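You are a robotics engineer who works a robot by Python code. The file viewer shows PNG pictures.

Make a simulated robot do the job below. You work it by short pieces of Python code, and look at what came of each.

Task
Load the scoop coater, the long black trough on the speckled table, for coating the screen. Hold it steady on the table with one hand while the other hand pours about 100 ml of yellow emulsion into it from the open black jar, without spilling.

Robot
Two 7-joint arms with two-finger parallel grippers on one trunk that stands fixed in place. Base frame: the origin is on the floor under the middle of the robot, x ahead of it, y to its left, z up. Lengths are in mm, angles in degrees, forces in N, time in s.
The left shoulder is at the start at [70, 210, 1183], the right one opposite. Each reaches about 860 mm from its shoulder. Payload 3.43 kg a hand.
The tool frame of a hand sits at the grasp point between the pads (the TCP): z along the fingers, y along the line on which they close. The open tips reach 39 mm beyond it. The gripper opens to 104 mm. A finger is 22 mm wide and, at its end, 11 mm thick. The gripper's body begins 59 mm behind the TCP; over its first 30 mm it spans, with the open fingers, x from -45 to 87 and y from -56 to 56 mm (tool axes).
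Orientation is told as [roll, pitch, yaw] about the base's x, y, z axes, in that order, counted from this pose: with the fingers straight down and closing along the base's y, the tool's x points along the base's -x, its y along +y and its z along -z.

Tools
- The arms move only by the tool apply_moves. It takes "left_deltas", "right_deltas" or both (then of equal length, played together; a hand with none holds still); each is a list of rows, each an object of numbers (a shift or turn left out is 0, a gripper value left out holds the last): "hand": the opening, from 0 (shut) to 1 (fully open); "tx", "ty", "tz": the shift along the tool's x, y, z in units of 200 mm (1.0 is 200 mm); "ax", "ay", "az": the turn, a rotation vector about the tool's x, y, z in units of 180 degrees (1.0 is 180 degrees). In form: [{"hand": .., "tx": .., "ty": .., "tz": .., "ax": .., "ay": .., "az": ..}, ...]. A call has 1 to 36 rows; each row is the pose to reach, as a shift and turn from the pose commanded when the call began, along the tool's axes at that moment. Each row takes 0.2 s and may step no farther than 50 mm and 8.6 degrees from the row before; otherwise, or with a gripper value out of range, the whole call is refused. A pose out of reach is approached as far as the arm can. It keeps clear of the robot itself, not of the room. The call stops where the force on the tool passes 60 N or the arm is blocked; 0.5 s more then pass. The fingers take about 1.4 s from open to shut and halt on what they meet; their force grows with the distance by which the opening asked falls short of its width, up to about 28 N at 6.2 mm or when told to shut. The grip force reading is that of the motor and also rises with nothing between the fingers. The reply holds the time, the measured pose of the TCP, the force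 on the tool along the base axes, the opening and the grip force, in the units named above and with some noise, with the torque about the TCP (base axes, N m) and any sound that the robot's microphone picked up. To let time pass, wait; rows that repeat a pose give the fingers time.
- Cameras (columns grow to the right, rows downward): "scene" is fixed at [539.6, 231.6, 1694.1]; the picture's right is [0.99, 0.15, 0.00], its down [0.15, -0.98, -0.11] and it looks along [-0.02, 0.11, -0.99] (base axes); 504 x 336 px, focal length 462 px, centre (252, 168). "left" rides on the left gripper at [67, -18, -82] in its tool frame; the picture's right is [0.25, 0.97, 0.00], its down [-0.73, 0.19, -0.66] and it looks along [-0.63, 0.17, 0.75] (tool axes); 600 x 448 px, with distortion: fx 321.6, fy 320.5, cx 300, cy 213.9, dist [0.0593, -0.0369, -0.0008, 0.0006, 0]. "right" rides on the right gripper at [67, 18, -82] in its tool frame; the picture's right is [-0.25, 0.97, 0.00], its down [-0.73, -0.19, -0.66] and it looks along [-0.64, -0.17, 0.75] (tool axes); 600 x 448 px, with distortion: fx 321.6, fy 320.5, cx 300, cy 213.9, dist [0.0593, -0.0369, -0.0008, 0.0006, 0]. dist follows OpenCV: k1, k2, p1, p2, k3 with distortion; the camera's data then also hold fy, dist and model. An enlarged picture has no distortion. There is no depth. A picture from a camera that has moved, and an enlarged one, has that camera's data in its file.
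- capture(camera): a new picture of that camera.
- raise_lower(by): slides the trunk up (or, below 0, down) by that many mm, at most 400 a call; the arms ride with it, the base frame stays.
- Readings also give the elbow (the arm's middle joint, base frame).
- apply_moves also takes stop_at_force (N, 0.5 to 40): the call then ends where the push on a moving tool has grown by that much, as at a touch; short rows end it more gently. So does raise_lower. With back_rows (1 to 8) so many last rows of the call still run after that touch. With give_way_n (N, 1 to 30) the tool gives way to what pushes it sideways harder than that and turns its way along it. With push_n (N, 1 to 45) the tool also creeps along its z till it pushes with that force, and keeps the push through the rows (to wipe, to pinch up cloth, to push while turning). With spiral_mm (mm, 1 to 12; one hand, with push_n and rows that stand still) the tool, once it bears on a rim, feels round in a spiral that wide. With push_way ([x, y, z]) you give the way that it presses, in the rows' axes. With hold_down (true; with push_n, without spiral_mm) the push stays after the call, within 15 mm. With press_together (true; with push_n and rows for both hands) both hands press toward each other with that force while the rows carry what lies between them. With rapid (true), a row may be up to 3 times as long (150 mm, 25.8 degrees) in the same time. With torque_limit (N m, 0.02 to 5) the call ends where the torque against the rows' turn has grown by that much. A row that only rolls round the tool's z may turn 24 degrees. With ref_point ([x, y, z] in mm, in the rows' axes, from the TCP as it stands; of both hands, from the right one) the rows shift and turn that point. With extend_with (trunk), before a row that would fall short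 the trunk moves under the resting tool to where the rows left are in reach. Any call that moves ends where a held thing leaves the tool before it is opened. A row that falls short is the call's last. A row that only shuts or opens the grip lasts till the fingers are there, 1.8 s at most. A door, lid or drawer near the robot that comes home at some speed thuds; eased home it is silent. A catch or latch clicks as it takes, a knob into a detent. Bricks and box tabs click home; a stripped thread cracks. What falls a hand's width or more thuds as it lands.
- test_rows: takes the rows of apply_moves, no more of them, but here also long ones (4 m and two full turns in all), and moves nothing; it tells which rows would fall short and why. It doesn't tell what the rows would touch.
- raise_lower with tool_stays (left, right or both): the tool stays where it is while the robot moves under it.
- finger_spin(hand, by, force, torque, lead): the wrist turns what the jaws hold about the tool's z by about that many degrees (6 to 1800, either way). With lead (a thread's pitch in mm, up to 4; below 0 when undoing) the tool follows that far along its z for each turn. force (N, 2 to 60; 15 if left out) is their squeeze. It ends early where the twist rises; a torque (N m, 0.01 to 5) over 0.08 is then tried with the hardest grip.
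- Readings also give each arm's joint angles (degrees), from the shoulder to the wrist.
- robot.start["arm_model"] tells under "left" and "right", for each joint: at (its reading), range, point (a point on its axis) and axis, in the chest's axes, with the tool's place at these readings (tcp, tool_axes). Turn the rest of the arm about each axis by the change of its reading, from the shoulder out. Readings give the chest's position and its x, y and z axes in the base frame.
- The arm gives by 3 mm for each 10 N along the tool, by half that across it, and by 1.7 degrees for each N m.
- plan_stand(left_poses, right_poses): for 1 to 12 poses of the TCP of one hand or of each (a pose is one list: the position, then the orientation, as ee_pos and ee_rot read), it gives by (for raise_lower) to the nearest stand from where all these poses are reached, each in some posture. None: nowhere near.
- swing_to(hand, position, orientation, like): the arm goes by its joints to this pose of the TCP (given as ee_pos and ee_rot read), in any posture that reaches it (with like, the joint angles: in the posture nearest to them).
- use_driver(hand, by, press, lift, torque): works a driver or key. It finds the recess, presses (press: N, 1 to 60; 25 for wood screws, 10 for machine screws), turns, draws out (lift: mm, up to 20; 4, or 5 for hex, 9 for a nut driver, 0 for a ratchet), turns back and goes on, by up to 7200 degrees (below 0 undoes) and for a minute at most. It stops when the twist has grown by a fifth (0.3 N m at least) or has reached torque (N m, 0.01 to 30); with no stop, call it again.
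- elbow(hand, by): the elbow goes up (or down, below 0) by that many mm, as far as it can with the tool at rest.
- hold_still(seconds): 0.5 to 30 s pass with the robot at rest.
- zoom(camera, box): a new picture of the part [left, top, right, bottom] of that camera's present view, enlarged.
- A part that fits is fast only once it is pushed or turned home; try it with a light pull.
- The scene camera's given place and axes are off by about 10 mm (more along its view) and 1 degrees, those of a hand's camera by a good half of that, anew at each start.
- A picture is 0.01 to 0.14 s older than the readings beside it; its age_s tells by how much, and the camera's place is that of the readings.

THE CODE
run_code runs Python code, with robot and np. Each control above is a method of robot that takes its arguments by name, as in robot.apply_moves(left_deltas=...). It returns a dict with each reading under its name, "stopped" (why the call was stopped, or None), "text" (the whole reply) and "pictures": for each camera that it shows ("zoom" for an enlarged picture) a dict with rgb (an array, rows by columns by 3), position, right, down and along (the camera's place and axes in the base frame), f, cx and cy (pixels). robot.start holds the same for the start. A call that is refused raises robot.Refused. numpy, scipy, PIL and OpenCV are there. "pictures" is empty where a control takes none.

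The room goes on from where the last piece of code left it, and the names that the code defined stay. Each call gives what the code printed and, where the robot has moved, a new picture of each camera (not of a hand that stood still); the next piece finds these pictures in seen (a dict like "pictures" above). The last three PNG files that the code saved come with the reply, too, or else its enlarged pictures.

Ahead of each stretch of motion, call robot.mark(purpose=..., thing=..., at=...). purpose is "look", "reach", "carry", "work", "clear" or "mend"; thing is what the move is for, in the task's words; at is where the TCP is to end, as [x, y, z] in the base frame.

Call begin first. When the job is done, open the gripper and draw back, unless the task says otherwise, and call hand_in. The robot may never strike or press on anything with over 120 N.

Request:
begin()

```text
The code runs in /workdir/runs/start0.
time_s: 0.0
left_ee_pos: [296.5, 409.9, 1006.7]
left_ee_rot: [-0.1, 0.0, 0.0]
left_contact_force: [-0.2, 0.5, 0.9]
left_ft_torque: [0.0, -0.01, -0.02]
left_finger_gap: 103.8
left_grasp_force: 0.1
left_joint angles: [-1.7, 125.0, -5.9, 137.8, -58.3, 17.4, 141.5]
left_elbow: [106.6, 500.1, 1385.2]
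right_ee_pos: [377.0, 21.3, 1016.0]
right_ee_rot: [0.0, 0.0, 0.0]
right_contact_force: [0.1, 0.4, 0.6]
right_ft_torque: [0.0, -0.01, -0.01]
right_finger_gap: 104.2
right_grasp_force: 0.0
right_joint angles: [125.1, 2.8, -108.1, 118.6, -58.8, 23.1, -153.3]
right_elbow: [367.3, -200.9, 1379.3]
trunk travel left (down, up): [-678.0, 262.0]
chest position: [4.5, 1.9, 1183.2]
chest axes: [[1.0, 0.0, -0.0028], [0.0, 1.0, -0.0019], [0.0028, 0.0019, 1.0]]
at 0 s; pictures: scene, right, left
```

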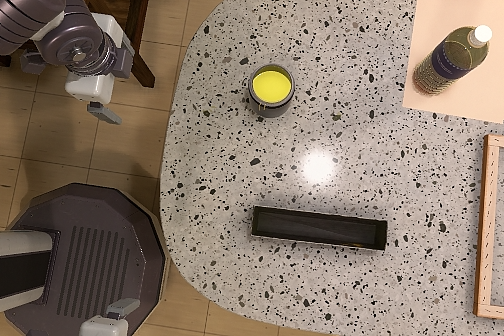

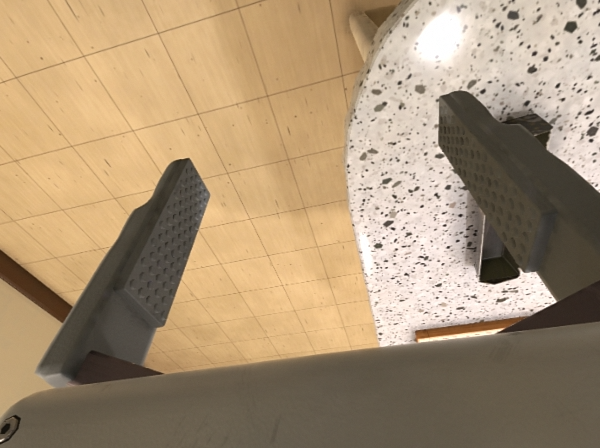

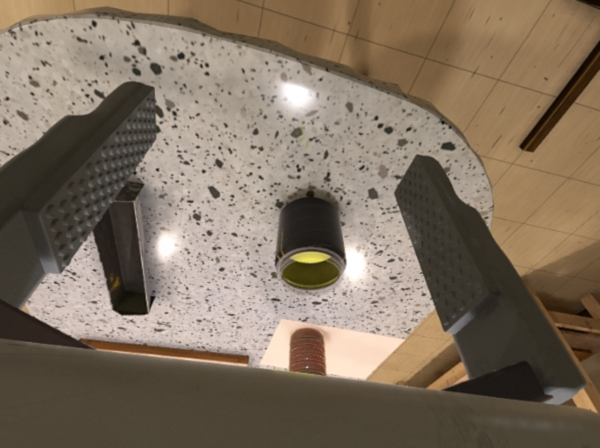

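```python
import numpy as np, json
from PIL import Image
s=robot.start
print(s.keys())
for k,p in s['pictures'].items():
    print(k,{a:(b if a!='rgb' else b.shape) for a,b in p.items()})
print(s['arm_model'])
z1=robot.zoom(camera='scene',box=[230,50,314,130])
z2=robot.zoom(camera='scene',box=[240,180,400,280])
z3=robot.zoom(camera='left',box=[250,180,370,300])
for z in (z1,z2,z3):
    p=z['pictures']['zoom'];print({a:(b if a!='rgb' else b.shape) for a,b in p.items()})
```

```text
dict_keys(['stopped', 'text', 'time_s', 'left_ee_pos', 'left_ee_rot', 'left_contact_force', 'left_ft_torque', 'left_finger_gap', 'left_grasp_force', 'left_joint angles', 'left_elbow', 'right_ee_pos', 'right_ee_rot', 'right_contact_force', 'right_ft_torque', 'right_finger_gap', 'right_grasp_force', 'right_joint angles', 'right_elbow', 'trunk travel left (down, up)', 'chest position', 'chest axes', 'pictures', 'arm_model'])
scene {'position': array([ 539.6,  231.6, 1694.1]), 'right': array([0.9883, 0.1524, 0.    ]), 'down': array([ 0.1514, -0.9818, -0.1146]), 'along': array([-0.0175,  0.1132, -0.9934]), 'f': 461.6, 'cx': 252.0, 'cy': 168.0, 'age_s': 0.113, 'rgb': (336, 504, 3)}
right {'position': array([ 309.9,   37.7, 1096.2]), 'right': array([ 2.533e-01,  9.674e-01, -6.000e-04]), 'down': array([ 0.7297, -0.1907,  0.6566]), 'along': array([ 0.6351, -0.1667, -0.7542]), 'f': 321.6, 'cx': 300.0, 'cy': 213.9, 'fy': 320.5, 'dist': array([ 0.0593, -0.0369, -0.0008,  0.0006,  0.    ]), 'model': 'radial', 'age_s': 0.116, 'rgb': (448, 600, 3)}
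left {'position': array([ 228.2,  390.9, 1091. ]), 'right': array([-2.539e-01,  9.673e-01, -8.000e-04]), 'down': array([0.7292, 0.192 , 0.6568]), 'along': array([ 0.6354,  0.1661, -0.7541]), 'f': 321.6, 'cx': 300.0, 'cy': 213.9, 'fy': 320.5, 'dist': array([ 0.0593, -0.0369, -0.0008,  0.0006,  0.    ]), 'model': 'radial', 'age_s': 0.118, 'rgb': (448, 600, 3)}
{'left': {'at': [-1.7, 124.95, -5.86, 137.75, -58.34, 17.41, 141.46], 'range': [[-66.0, 170.0], [-23.0, 147.0], [-147.0, 147.0], [2.0, 144.0], [-84.0, 84.0], [-115.0, 115.0], [-172.0, 172.0]], 'point': [[66.7, 136.5, 0.7], [66.7, 207.2, 0.8], [68.3, 294.4, 62.0], [102.2, 499.7, 201.4], [271.1, 391.3, 99.3], [289.1, 405.6, 27.1], [289.4, 405.8, -27.9]], 'axis': [[0.0, -1.0, -0.0019], [0.9996, 0.0001, -0.0269], [-0.0154, -0.8185, -0.5743], [-0.124, 0.5715, -0.8112], [-0.7448, -0.5938, -0.3044], [-0.6232, 0.7821, -0.0008], [-0.0048, -0.0028, 1.0]], 'slides': [False, False, False, False, False, False, False], 'tcp': [290.1, 406.2, -172.4], 'tool_axes': [[-1.0, -0.0001, -0.0048], [-0.0001, 1.0, 0.0028], [0.0048, 0.0028, -1.0]]}, 'right': {'at': [125.12, 2.76, -108.13, 118.65, -58.82, 23.1, -153.34], 'range': [[-66.0, 170.0], [-23.0, 147.0], [-147.0, 147.0], [2.0, 144.0], [-84.0, 84.0], [-115.0, 115.0], [-172.0, 172.0]], 'point': [[66.7, -141.1, 0.2], [66.7, -211.8, 0.0], [153.5, -217.1, 61.5], [362.8, -200.6, 198.0], [342.9, 3.2, 104.2], [369.9, 16.7, 34.7], [370.1, 16.9, -20.3]], 'axis': [[0.0, -1.0, -0.0019], [0.5776, 0.0016, -0.8163], [0.8154, -0.0493, 0.5768], [-0.5366, 0.3093, 0.7851], [0.8197, 0.412, 0.3979], [-0.4493, 0.8934, 0.0004], [0.0052, 0.0031, -1.0]], 'slides': [False, False, False, False, False, False, False], 'tcp': [370.9, 17.3, -164.8], 'tool_axes': [[-1.0, -0.0006, -0.0052], [-0.0007, 1.0, 0.0031], [0.0052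, 0.0031, -1.0]]}}
{'position': array([ 539.6,  231.6, 1694.1]), 'right': array([0.9883, 0.1524, 0.    ]), 'down': array([ 0.1514, -0.9818, -0.1146]), 'along': array([-0.0175,  0.1132, -0.9934]), 'f': 1938.6, 'cx': 168.0, 'cy': 495.6, 'age_s': 0.113, 'rgb': (336, 504, 3)}
{'position': array([ 539.6,  231.6, 1694.1]), 'right': array([0.9883, 0.1524, 0.    ]), 'down': array([ 0.1514, -0.9818, -0.1146]), 'along': array([-0.0175,  0.1132, -0.9934]), 'f': 1454.0, 'cx': 37.8, 'cy': -27.3, 'age_s': 0.113, 'rgb': (336, 504, 3)}
{'position': array([ 228.2,  390.9, 1091. ]), 'right': array([-2.539e-01,  9.673e-01, -8.000e-04]), 'down': array([0.7292, 0.192 , 0.6568]), 'along': array([ 0.6354,  0.1661, -0.7541]), 'f': 1196.5, 'cx': 263.0, 'cy': 126.4, 'age_s': 0.118, 'rgb': (447, 600, 3)}
at 0 s; pictures: 002_zoom.png, 003_zoom.png, 004_zoom.png
```

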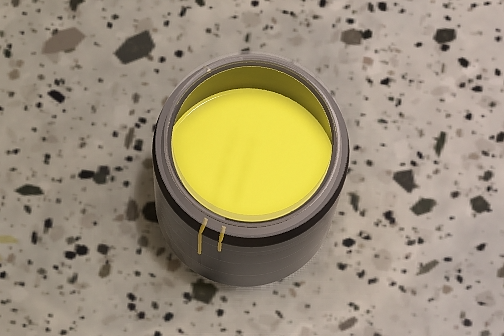

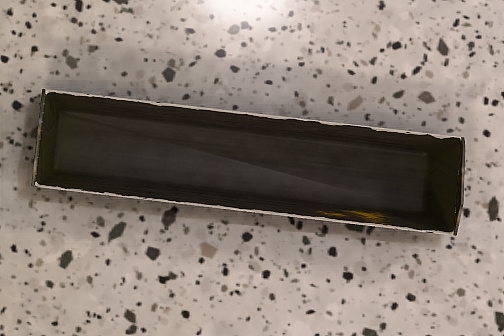

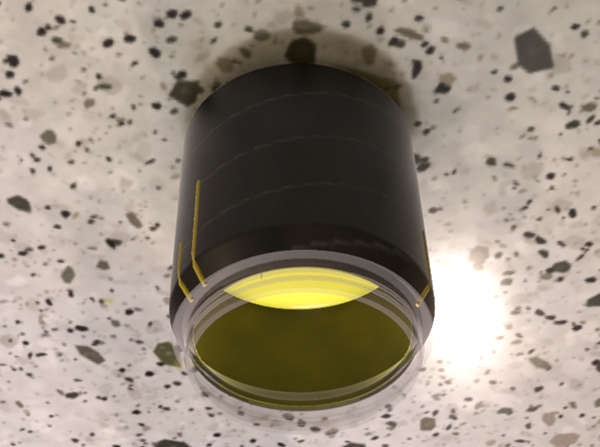

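```python
z4=robot.zoom(camera='left',box=[60,170,200,330])
z5=robot.zoom(camera='right',box=[440,190,560,300])
z6=robot.zoom(camera='right',box=[480,90,580,170])
for z in (z4,z5,z6):
    p=z['pictures']['zoom'];print({a:(b if a!='rgb' else b.shape) for a,b in p.items()})
```

```text
{'position': array([ 228.2,  390.9, 1091. ]), 'right': array([-2.539e-01,  9.673e-01, -8.000e-04]), 'down': array([0.7292, 0.192 , 0.6568]), 'along': array([ 0.6354,  0.1661, -0.7541]), 'f': 903.4, 'cx': 769.4, 'cy': 122.8, 'age_s': 0.118, 'rgb': (447, 600, 3)}
{'position': array([ 309.9,   37.7, 1096.2]), 'right': array([ 2.533e-01,  9.674e-01, -6.000e-04]), 'down': array([ 0.7297, -0.1907,  0.6566]), 'along': array([ 0.6351, -0.1667, -0.7542]), 'f': 1318.2, 'cx': -503.6, 'cy': 97.0, 'age_s': 0.116, 'rgb': (447, 600, 3)}
{'position': array([ 309.9,   37.7, 1096.2]), 'right': array([ 2.533e-01,  9.674e-01, -6.000e-04]), 'down': array([ 0.7297, -0.1907,  0.6566]), 'along': array([ 0.6351, -0.1667, -0.7542]), 'f': 1822.1, 'cx': -972.9, 'cy': 689.4, 'age_s': 0.116, 'rgb': (447, 600, 3)}
at 0 s; pictures: 005_zoom.png, 006_zoom.png, 007_zoom.png
```

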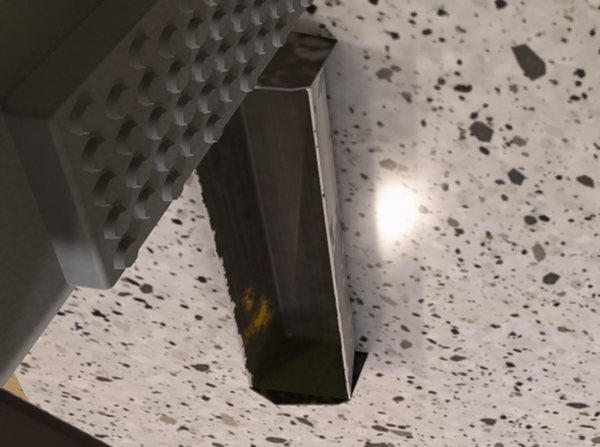

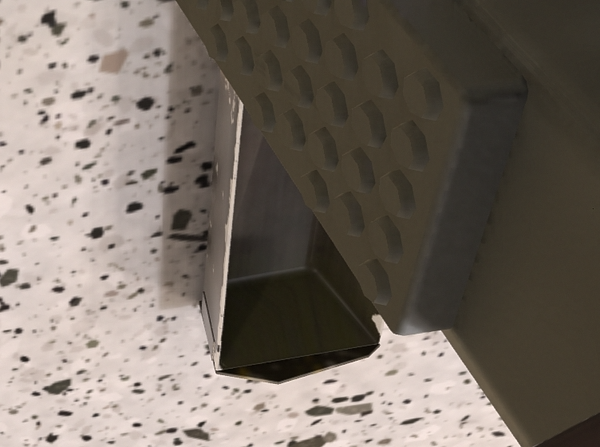

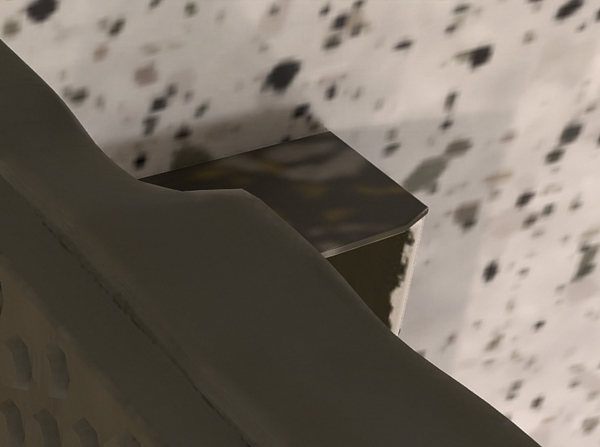

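```python
import cv2
from scipy.spatial.transform import Rotation as Rot
from scipy.optimize import least_squares
def P(z): return z['pictures']['zoom']
def ray(p,uv):
    u,v=uv
    if 'dist' in p:
        K=np.array([[p['f'],0,p['cx']],[0,p['fy'],p['cy']],[0,0,1.]])
        x,y=cv2.undistortPoints(np.array([[[u,v]]],float),K,np.array(p['dist']))[0,0]
    else: x,y=(u-p['cx'])/p['f'],(v-p['cy'])/p['f']
    d=x*p['right']+y*p['down']+p['along']
    return np.array(p['position'],float),d/np.linalg.norm(d)
def proj(p,X):
    X=np.atleast_2d(X)-p['position']
    c=np.stack([X@p['right'],X@p['down'],X@p['along']],1)
    if 'dist' in p:
        K=np.array([[p['f'],0,p['cx']],[0,p['fy'],p['cy']],[0,0,1.]])
        return cv2.projectPoints(c,np.zeros(3),np.zeros(3),K,np.array(p['dist']))[0][:,0]
    return np.stack([p['cx']+p['f']*c[:,0]/c[:,2],p['cy']+p['f']*c[:,1]/c[:,2]],1)
def tri(*obs):
    A=np.zeros((3,3));b=np.zeros(3);rs=[ray(p,uv) for p,uv in obs]
    for o,d in rs:
        M=np.eye(3)-np.outer(d,d);A+=M;b+=M@o
    X=np.linalg.solve(A,b)
    return X.round(1),[round(float(np.linalg.norm(np.cross(X-o,d))),1) for o,d in rs]
def onz(p,uv,z):
    o,d=ray(p,uv);return o+d*(z-o[2])/d[2]
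print('near+y',tri((P(z2),(45,91)),(P(z4),(309,88)),(P(z6),(428,210))))
print('far+y',tri((P(z2),(465,139)),(P(z4),(349,398)),(P(z5),(380,343))))
print('far-y',tri((P(z2),(457,234)),(P(z4),(251,386)),(P(z5),(218,371))))
print('near+y bottom',tri((P(z4),(337,40)),(P(z6),(329,131))))
print('jar mouth',tri((P(z1),(252,141)),(P(z3),(303,333))))
print('speckle',tri((P(z1),(135,46)),(P(z3),(534,49))))
for k in ('scene','left','right'):
    Image.fromarray(s['pictures'][k]['rgb']).resize((s['pictures'][k]['rgb'].shape[1]*2,s['pictures'][k]['rgb'].shape[0]*2),Image.LANCZOS).save(f'{k}0.png')
```

```text
near+y (array([535.8, 258.2, 768.9]), [6.0, 6.3, 1.1])
far+y (array([802.1, 267.5, 767.5]), [7.5, 9.1, 3.3])
far-y (array([804.1, 207.6, 767.5]), [7.8, 9.3, 2.6])
near+y bottom (array([529.3, 254.7, 738.7]), [1.9, 1.9])
jar mouth (array([537.8, 491.8, 829.1]), [5.9, 5.9])
speckle (array([470.9, 565.6, 727.2]), [4.1, 4.1])
at 0 s; pictures: scene0.png, left0.png, right0.png
```

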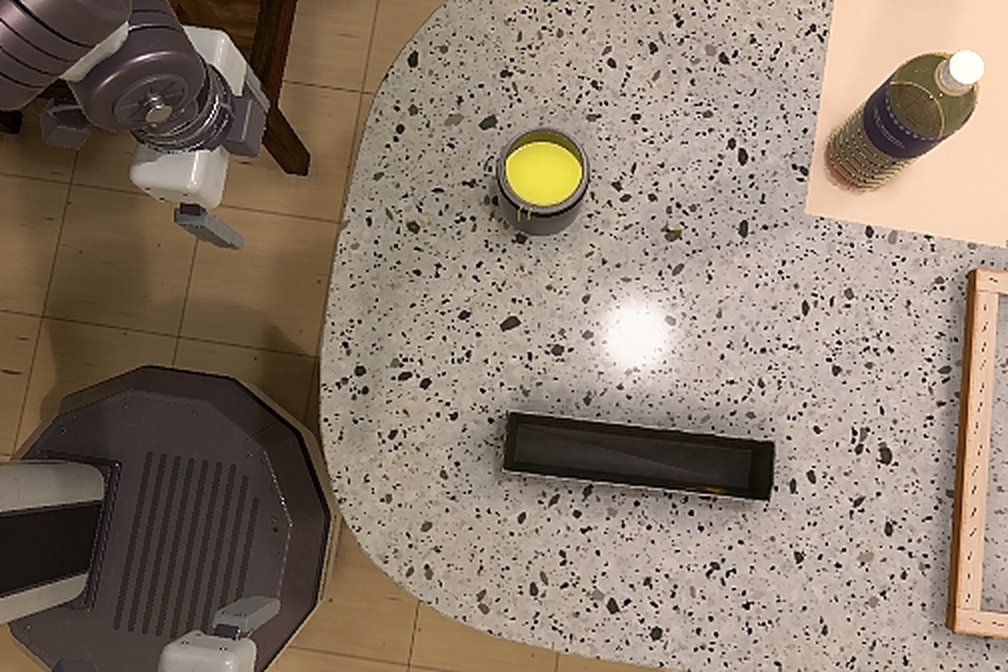

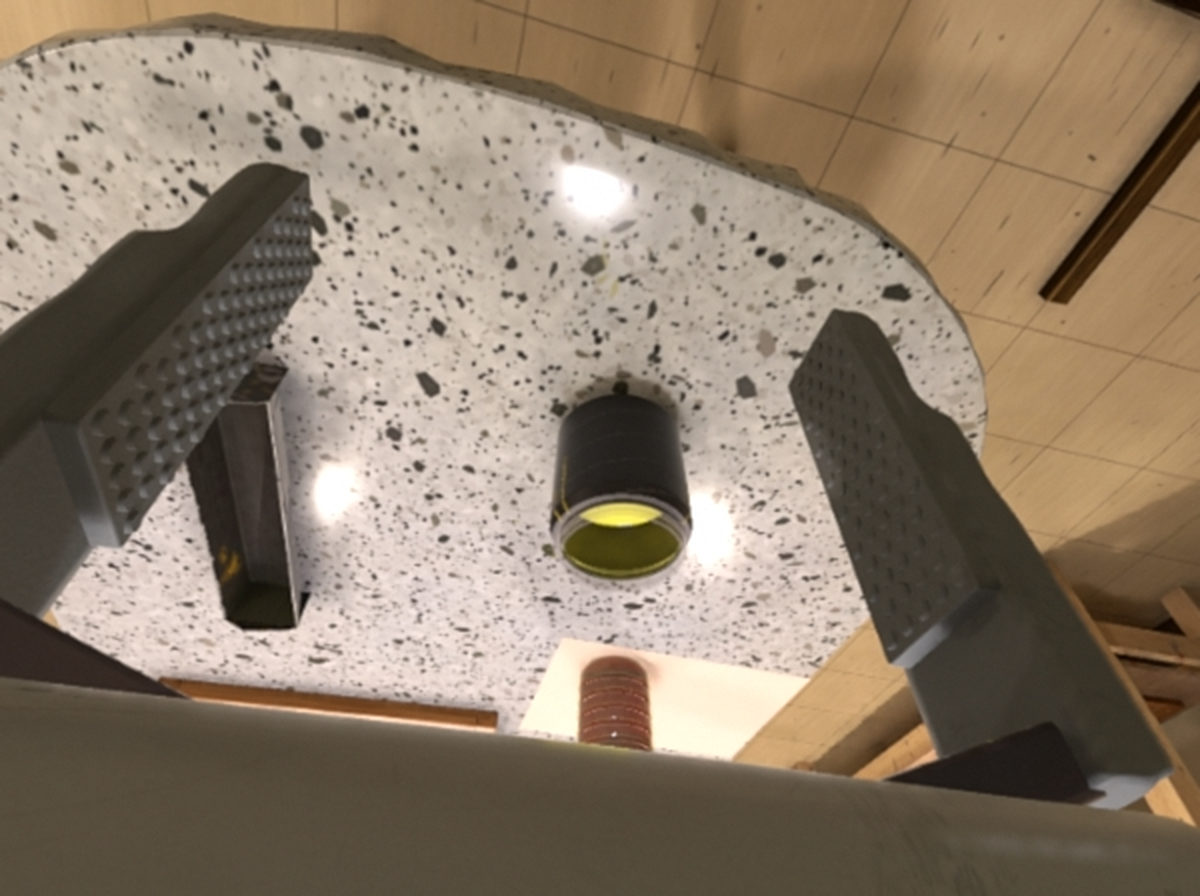

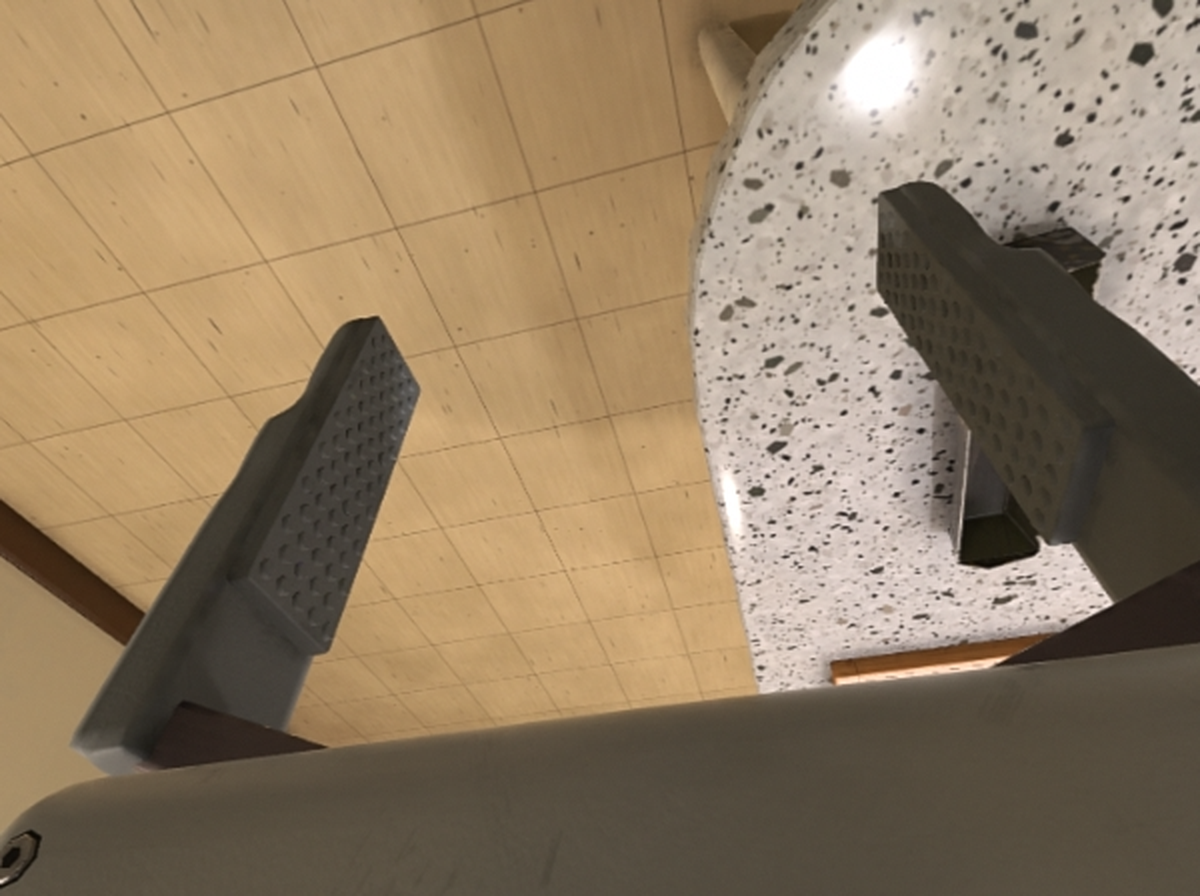

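```python
def ortho(p,z,x0=330,x1=930,y0=0,y1=700,res=1.0):
    xs=np.arange(x0,x1,res);ys=np.arange(y1,y0,-res)
    X,Y=np.meshgrid(xs,ys)
    W=np.stack([X.ravel(),Y.ravel(),np.full(X.size,z)],1).astype(float)
    uv=proj(p,W)
    dep=(W-p['position'])@p['along']
    ang=dep/np.linalg.norm(W-p['position'],axis=1)
    uv[ang<0.62]=-10
    uv=uv.reshape(X.shape+(2,)).astype(np.float32)
    return cv2.remap(p['rgb'],uv[...,0]-0.5,uv[...,1]-0.5,cv2.INTER_CUBIC)
zs=robot.zoom(camera='scene',box=[150,20,450,320])
S0=s['pictures']
ims=[ortho(S0[k],730) for k in ('scene','left','right')]
Image.fromarray(np.hstack(ims)).save('ortho.png')
```

```text
at 0 s; pictures: ortho.png
```

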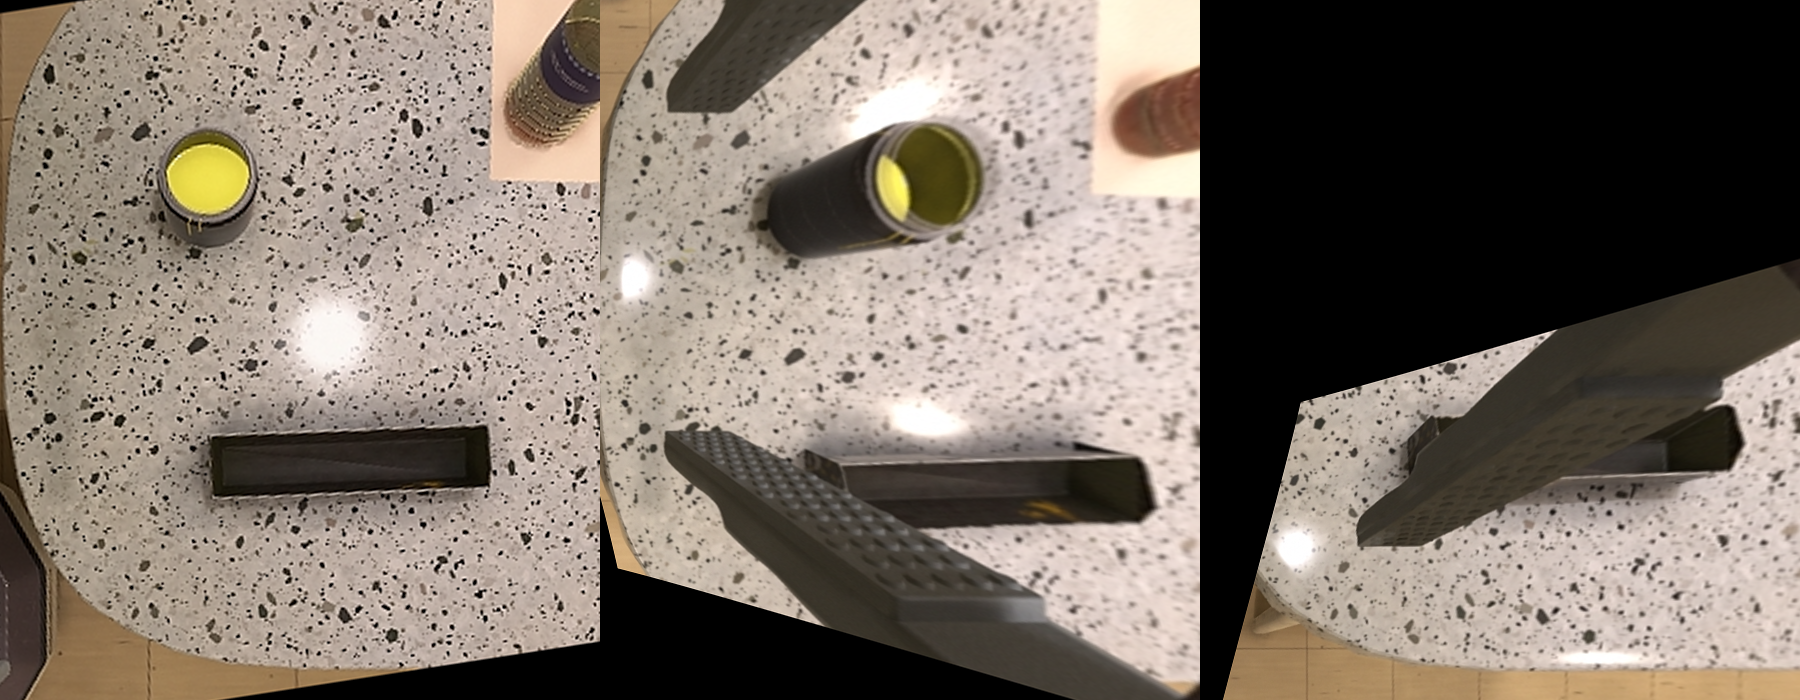

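```python
def gray(im):
    g=cv2.cvtColor(im,cv2.COLOR_RGB2GRAY).astype(np.float32)
    return cv2.GaussianBlur(g,(0,0),1.2)
def match(pa,pb,z,half=20,srch=26,step=22,thr=0.75,box=(330,930,0,700),pa_raw=None,pb_raw=None):
    x0,x1,y0,y1=box
    A=gray(ortho(pa,z,*box));B=gray(ortho(pb,z,*box));out=[]
    m=half+srch
    for r in range(m,A.shape[0]-m,step):
        for c in range(m,A.shape[1]-m,step):
            t=B[r-half:r+half+1,c-half:c+half+1]
            if t.min()<3 or np.median(t)<110 or (t<90).mean()>0.15 or t.std()<6: continue
            res=cv2.matchTemplate(A[r-m:r+m+1,c-m:c+m+1],t,cv2.TM_CCOEFF_NORMED)
            _,mx,_,(j,i)=cv2.minMaxLoc(res)
            if mx<thr or i in(0,2*srch) or j in(0,2*srch): continue
            dj=0.5*(res[i,j-1]-res[i,j+1])/(res[i,j-1]-2*mx+res[i,j+1]);di=0.5*(res[i-1,j]-res[i+1,j])/(res[i-1,j]-2*mx+res[i+1,j])
            Xa=[x0+c+j+dj-srch,y1-(r+i+di-srch),z];Xb=[x0+c,y1-r,z]
            out.append((proj(pa,np.array(Xa,float))[0],proj(pb,np.array(Xb,float))[0]))
    return np.array(out)
mL=match(S0['scene'],S0['left'],730);mR=match(S0['scene'],S0['right'],730)
print(len(mL),len(mR))
def adj(p,q):
    # q: shift (camera axes, mm), rotvec (camera axes, deg)
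    M=np.stack([p['right'],p['down'],p['along']],1)
    M2=M@Rot.from_rotvec(np.radians(q[3:6])).as_matrix()
    o=dict(p);o['position']=p['position']+M@q[:3];o['right'],o['down'],o['along']=M2.T
    return o
def rays(p,uv):
    uv=np.asarray(uv,float)
    if 'dist' in p:
        K=np.array([[p['f'],0,p['cx']],[0,p['fy'],p['cy']],[0,0,1.]])
        xy=cv2.undistortPoints(uv[:,None,:].copy(),K,np.array(p['dist']))[:,0]
    else: xy=(uv-[p['cx'],p['cy']])/p['f']
    return xy[:,:1]*p['right']+xy[:,1:]*p['down']+p['along']
def onzs(p,uv,z):
    d=rays(p,uv);return p['position']+d*((z-p['position'][2])/d[:,2:3])
pairs=[('left',S0['left'],mL),('right',S0['right'],mR)]
def resid(x):
    q={'scene':x[0:6],'left':x[6:12],'right':x[12:18]};z=x[18];r=[]
    ps=adj(S0['scene'],q['scene'])
    for k,p,m in pairs:
        X=onzs(ps,m[:,0],z)
        r.append(((proj(adj(p,q[k]),X)-m[:,1])/0.6).ravel())
    r.append(x[0:6]/np.array([6,6,10,.6,.6,.6]))
    r.append(x[6:12]/np.array([3.3,3.3,5,.35,.35,.35]));r.append(x[12:18]/np.array([3.3,3.3,5,.35,.35,.35]))
    return np.concatenate(r)
x0=np.zeros(19);x0[18]=730
sol=least_squares(resid,x0,loss='soft_l1',f_scale=2.5)
print(sol.x.round(2),np.std(sol.fun[:-18])*0.6)
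print(np.sqrt(np.diag(np.linalg.inv(sol.jac.T@sol.jac))).round(2))
Q={'scene':sol.x[:6],'left':sol.x[6:12],'right':sol.x[12:18]};ZT=sol.x[18]
def redo():
    global a1,a2,a3,a4,a5,a6
    a1,a2=adj(P(z1),Q['scene']),adj(P(z2),Q['scene']);a3,a4=adj(P(z3),Q['left']),adj(P(z4),Q['left']);a5,a6=adj(P(z5),Q['right']),adj(P(z6),Q['right'])
    print('near+y',tri((a2,(45,91)),(a4,(309,88)),(a6,(428,210))))
    print('far+y',tri((a2,(465,139)),(a4,(349,398)),(a5,(380,343))))
    print('far-y',tri((a2,(457,234)),(a4,(251,386)),(a5,(218,371))))
    print('near+y bottom',tri((a4,(337,40)),(a6,(329,131))))
    print('jar mouth',tri((a1,(252,141)),(a3,(303,333))))
redo()
```

```text
312 136
[-3.0000e-01  8.4600e+00  7.5800e+00  2.8000e-01 -4.3000e-01  3.1000e-01
  2.6100e+00  5.1000e-01  4.4700e+00 -1.0000e-02  1.0000e-01 -4.1000e-01
 -9.7000e-01  6.8000e-01 -5.4700e+00  2.5000e-01 -9.0000e-02 -1.0000e-02
  7.3601e+02] 1.1579725267300396
[3.85 3.03 6.24 0.11 0.12 0.23 3.03 2.38 3.53 0.03 0.15 0.17 2.87 2.34
 3.6  0.06 0.17 0.18 5.26]
near+y (array([531.9, 259. , 771.2]), [0.7, 0.2, 0.8])
far+y (array([795.1, 267.8, 769.8]), [0.9, 1.1, 1.3])
far-y (array([797.4, 208.5, 769.8]), [0.6, 0.9, 0.4])
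near+y bottom (array([530.6, 259. , 736.3]), [0.1, 0.1])
jar mouth (array([532.2, 489.3, 831.4]), [1.1, 1.1])
at 0 s; pictures: none, as the robot has not moved
```

```python
np.set_printoptions(suppress=True,precision=2,linewidth=160)
r=sol.fun[:-18].reshape(-1,2)*0.6
print(np.percentile(np.linalg.norm(r,axis=1),[50,80,90,95,99]))
zj=robot.zoom(camera='scene',box=[230,62,314,120])
zl=robot.zoom(camera='left',box=[260,190,364,298])
def big(p,name,k=2.5):
    im=Image.fromarray(p['rgb']);im.resize((int(im.width*k),int(im.height*k)),Image.LANCZOS).save(name)
big(P(zj),'j1.png',3);big(P(zl),'j2.png',2.5)
zl2=robot.zoom(camera='left',box=[268,236,356,302])
big(P(zl2),'j3.png',2)
```

```text
[0.11 0.17 0.28 0.39 9.1 ]
at 0 s; pictures: j1.png, j2.png, j3.png
```

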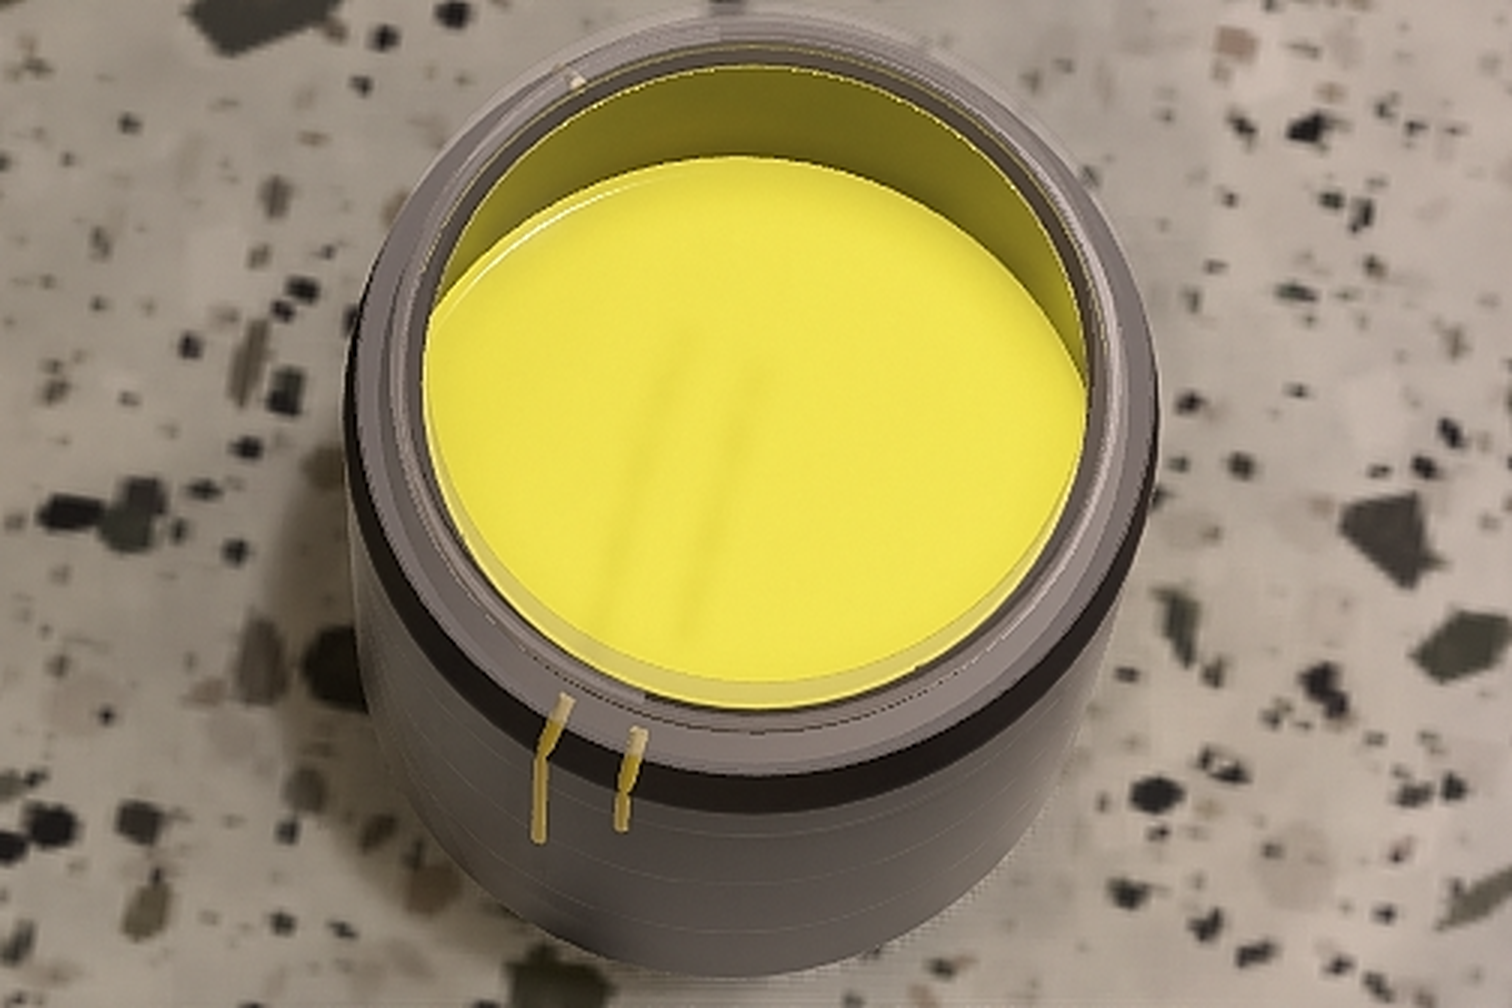

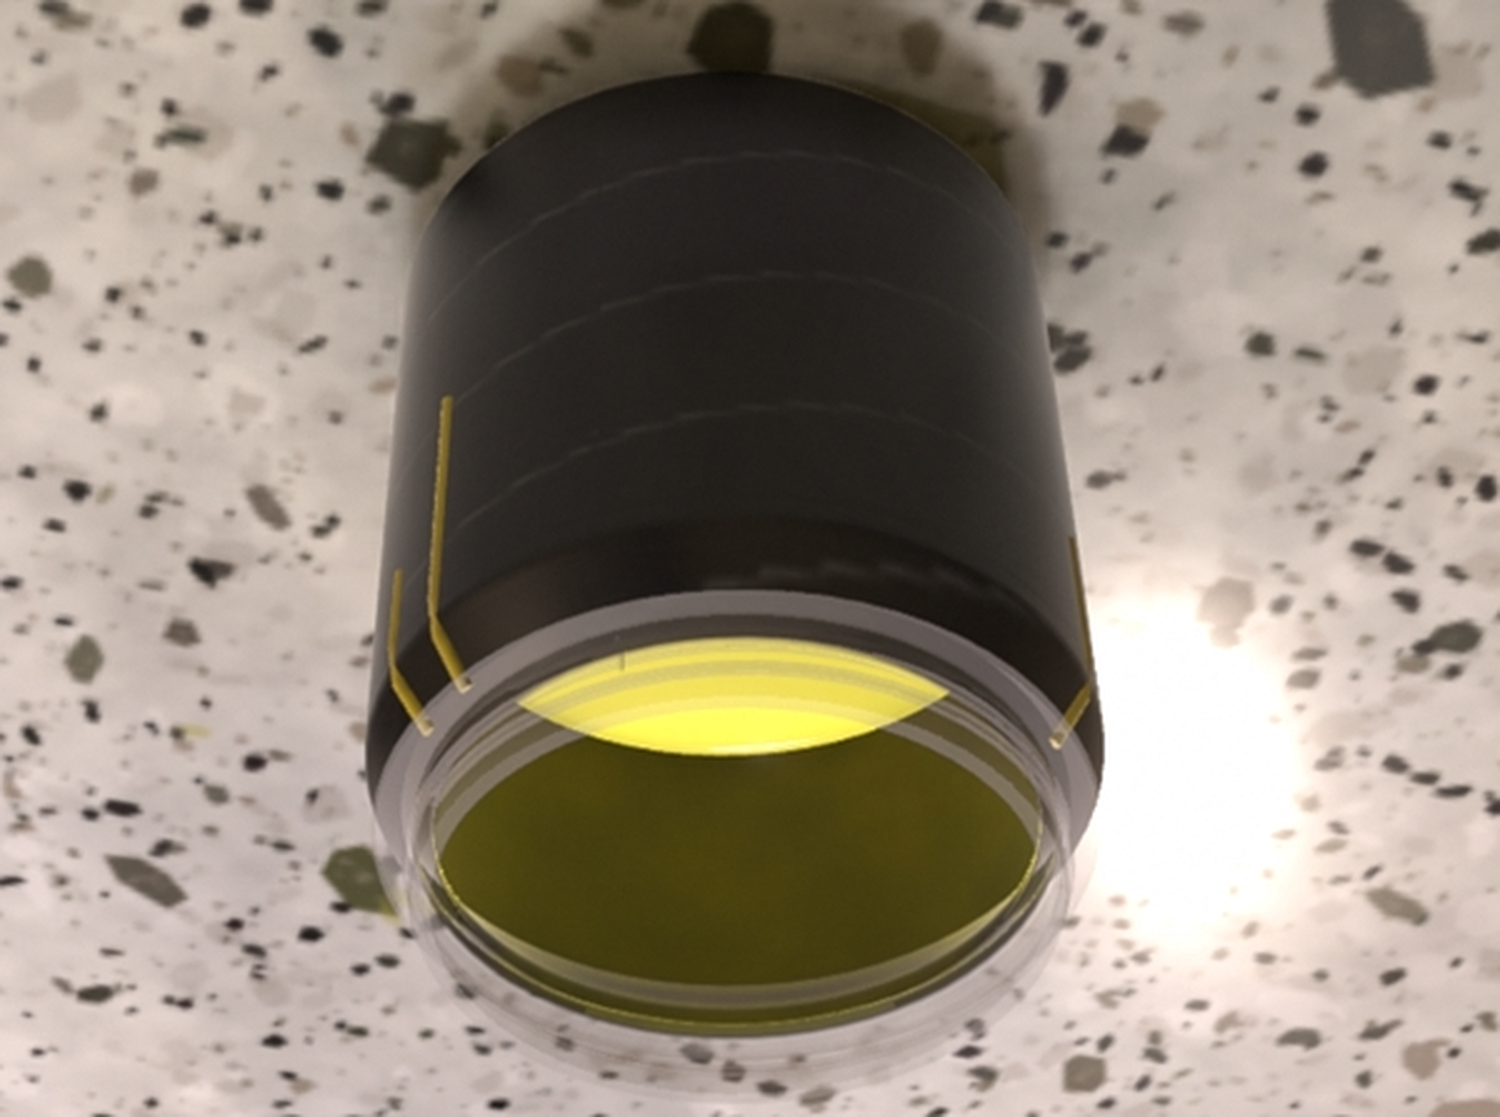

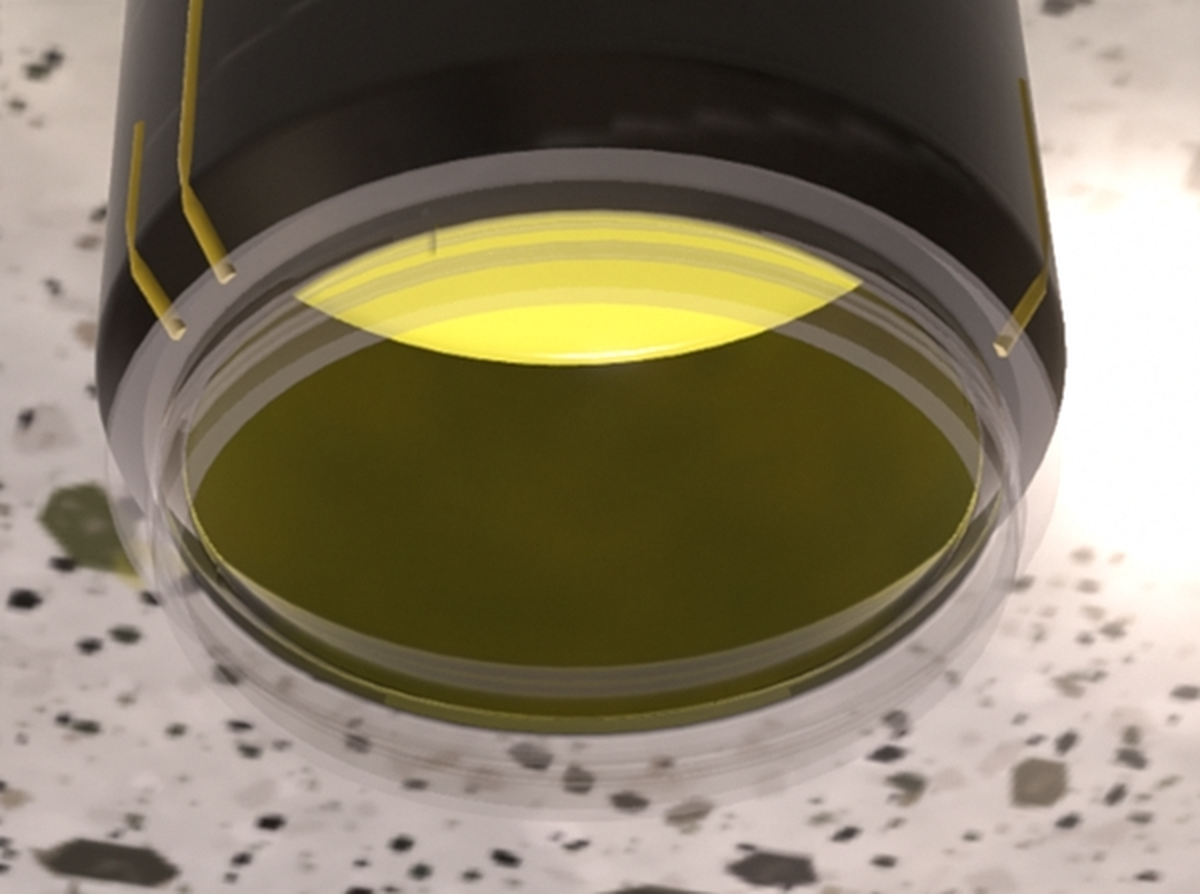

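```python
# drop outliers & refit
r=np.linalg.norm(sol.fun[:-18].reshape(-1,2)*0.6,axis=1)
mL=mL[r[:len(mL)]<1] if len(r)==len(mL)+len(mR) and len(mL)==312 else mL
mR=mR[r[312:]<1]
pairs=[('left',S0['left'],mL),('right',S0['right'],mR)]
sol=least_squares(resid,sol.x);print(sol.x)
Q={'scene':sol.x[:6],'left':sol.x[6:12],'right':sol.x[12:18]};ZT=sol.x[18];redo()
def jarfit():
    A=adj(P(zj),Q['scene']);B=adj(P(zl),Q['left']);C=adj(P(zl2),Q['left'])
    circ={'open':[(A,3,[(422,380),(1090,400),(750,710),(750,47)]),(C,2,[(590,210),(183,450),(982,450),(580,718),(297,296),(862,283)])],
     'shoulder':[(A,3,[(345,410),(1161,420),(750,815)]),(C,2,[(97,370),(1067,370),(600,55)])],
     'bottom':[(A,3,[(745,977),(1000,880),(560,940)]),(B,2.5,[(735,71),(430,222),(1020,215),(550,115),(920,120)])],
     'topout':[(A,3,[(750,8),(750,700)]),(C,2,[(590,287),(590,820),(150,530),(1020,530)])],
     'liq':[(A,3,[(740,156),(440,303),(1080,372),(560,197),(950,225)]),(C,2,[(297,296),(580,366),(862,283)])]}
    ks=list(circ)
    def f(x):
        r=[]
        for i,k in enumerate(ks):
            for p,sc,pts in circ[k]:
                X=onzs(p,np.array(pts)/sc,x[2+2*i]);r+=list(np.linalg.norm(X[:,:2]-x[:2],axis=1)-x[3+2*i])
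        return np.array(r)
    so=least_squares(f,[532,489,830,35,820,42,736,42,840,37,790,40])
    print(so.x[:2],{k:so.x[2+2*i:4+2*i] for i,k in enumerate(ks)});print(so.fun)
    print('inner lip r',np.linalg.norm(onzs(C,np.array([[590,303]])/2,so.x[8])[0,:2]-so.x[:2]),np.linalg.norm(onzs(A,np.array([[750,680]])/3,so.x[8])[0,:2]-so.x[:2]))
    return so.x
J=jarfit()
zt1=robot.zoom(camera='scene',box=[240,195,324,251]);zt2=robot.zoom(camera='scene',box=[314,203,398,259])
big(P(zt1),'t1.png',2.5);big(P(zt2),'t2.png',2.5)
```

```text
[ -1.66   9.52   6.42   0.37  -0.28   0.29   3.     0.63   4.92  -0.05   0.15  -0.41  -0.78   0.84  -5.09   0.23  -0.09   0.   735.14]
near+y (array([533. , 259.5, 770.4]), [0.7, 0.2, 0.7])
far+y (array([796.9, 268.4, 769. ]), [0.9, 1.0, 1.2])
far-y (array([799.1, 208.9, 769. ]), [0.5, 0.8, 0.4])
near+y bottom (array([531.8, 259.6, 735.3]), [0.1, 0.1])
jar mouth (array([533. , 490.3, 831. ]), [1.1, 1.1])
[533.23 489.39] {'open': array([833.98,  36.66]), 'shoulder': array([823.49,  45.24]), 'bottom': array([742.09,  45.36]), 'topout': array([844.05,  38.69]), 'liq': array([783.78,  42.91])}
[-0.02 -0.15 -0.09  1.58  0.18  0.32 -0.45 -0.65 -0.26 -0.46 -0.03 -0.07  0.37  0.13 -0.27 -0.12 -0.46  0.99 -0.2   0.41 -0.21 -0.27 -0.17 -0.07  0.37 -0.52
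 -0.33 -0.4   0.84  0.04  0.02  0.08  0.04  0.43 -0.5  -0.07  0.22 -0.22]
inner lip r 36.333413296982755 35.96078126096794
at 0 s; pictures: t1.png, t2.png
```

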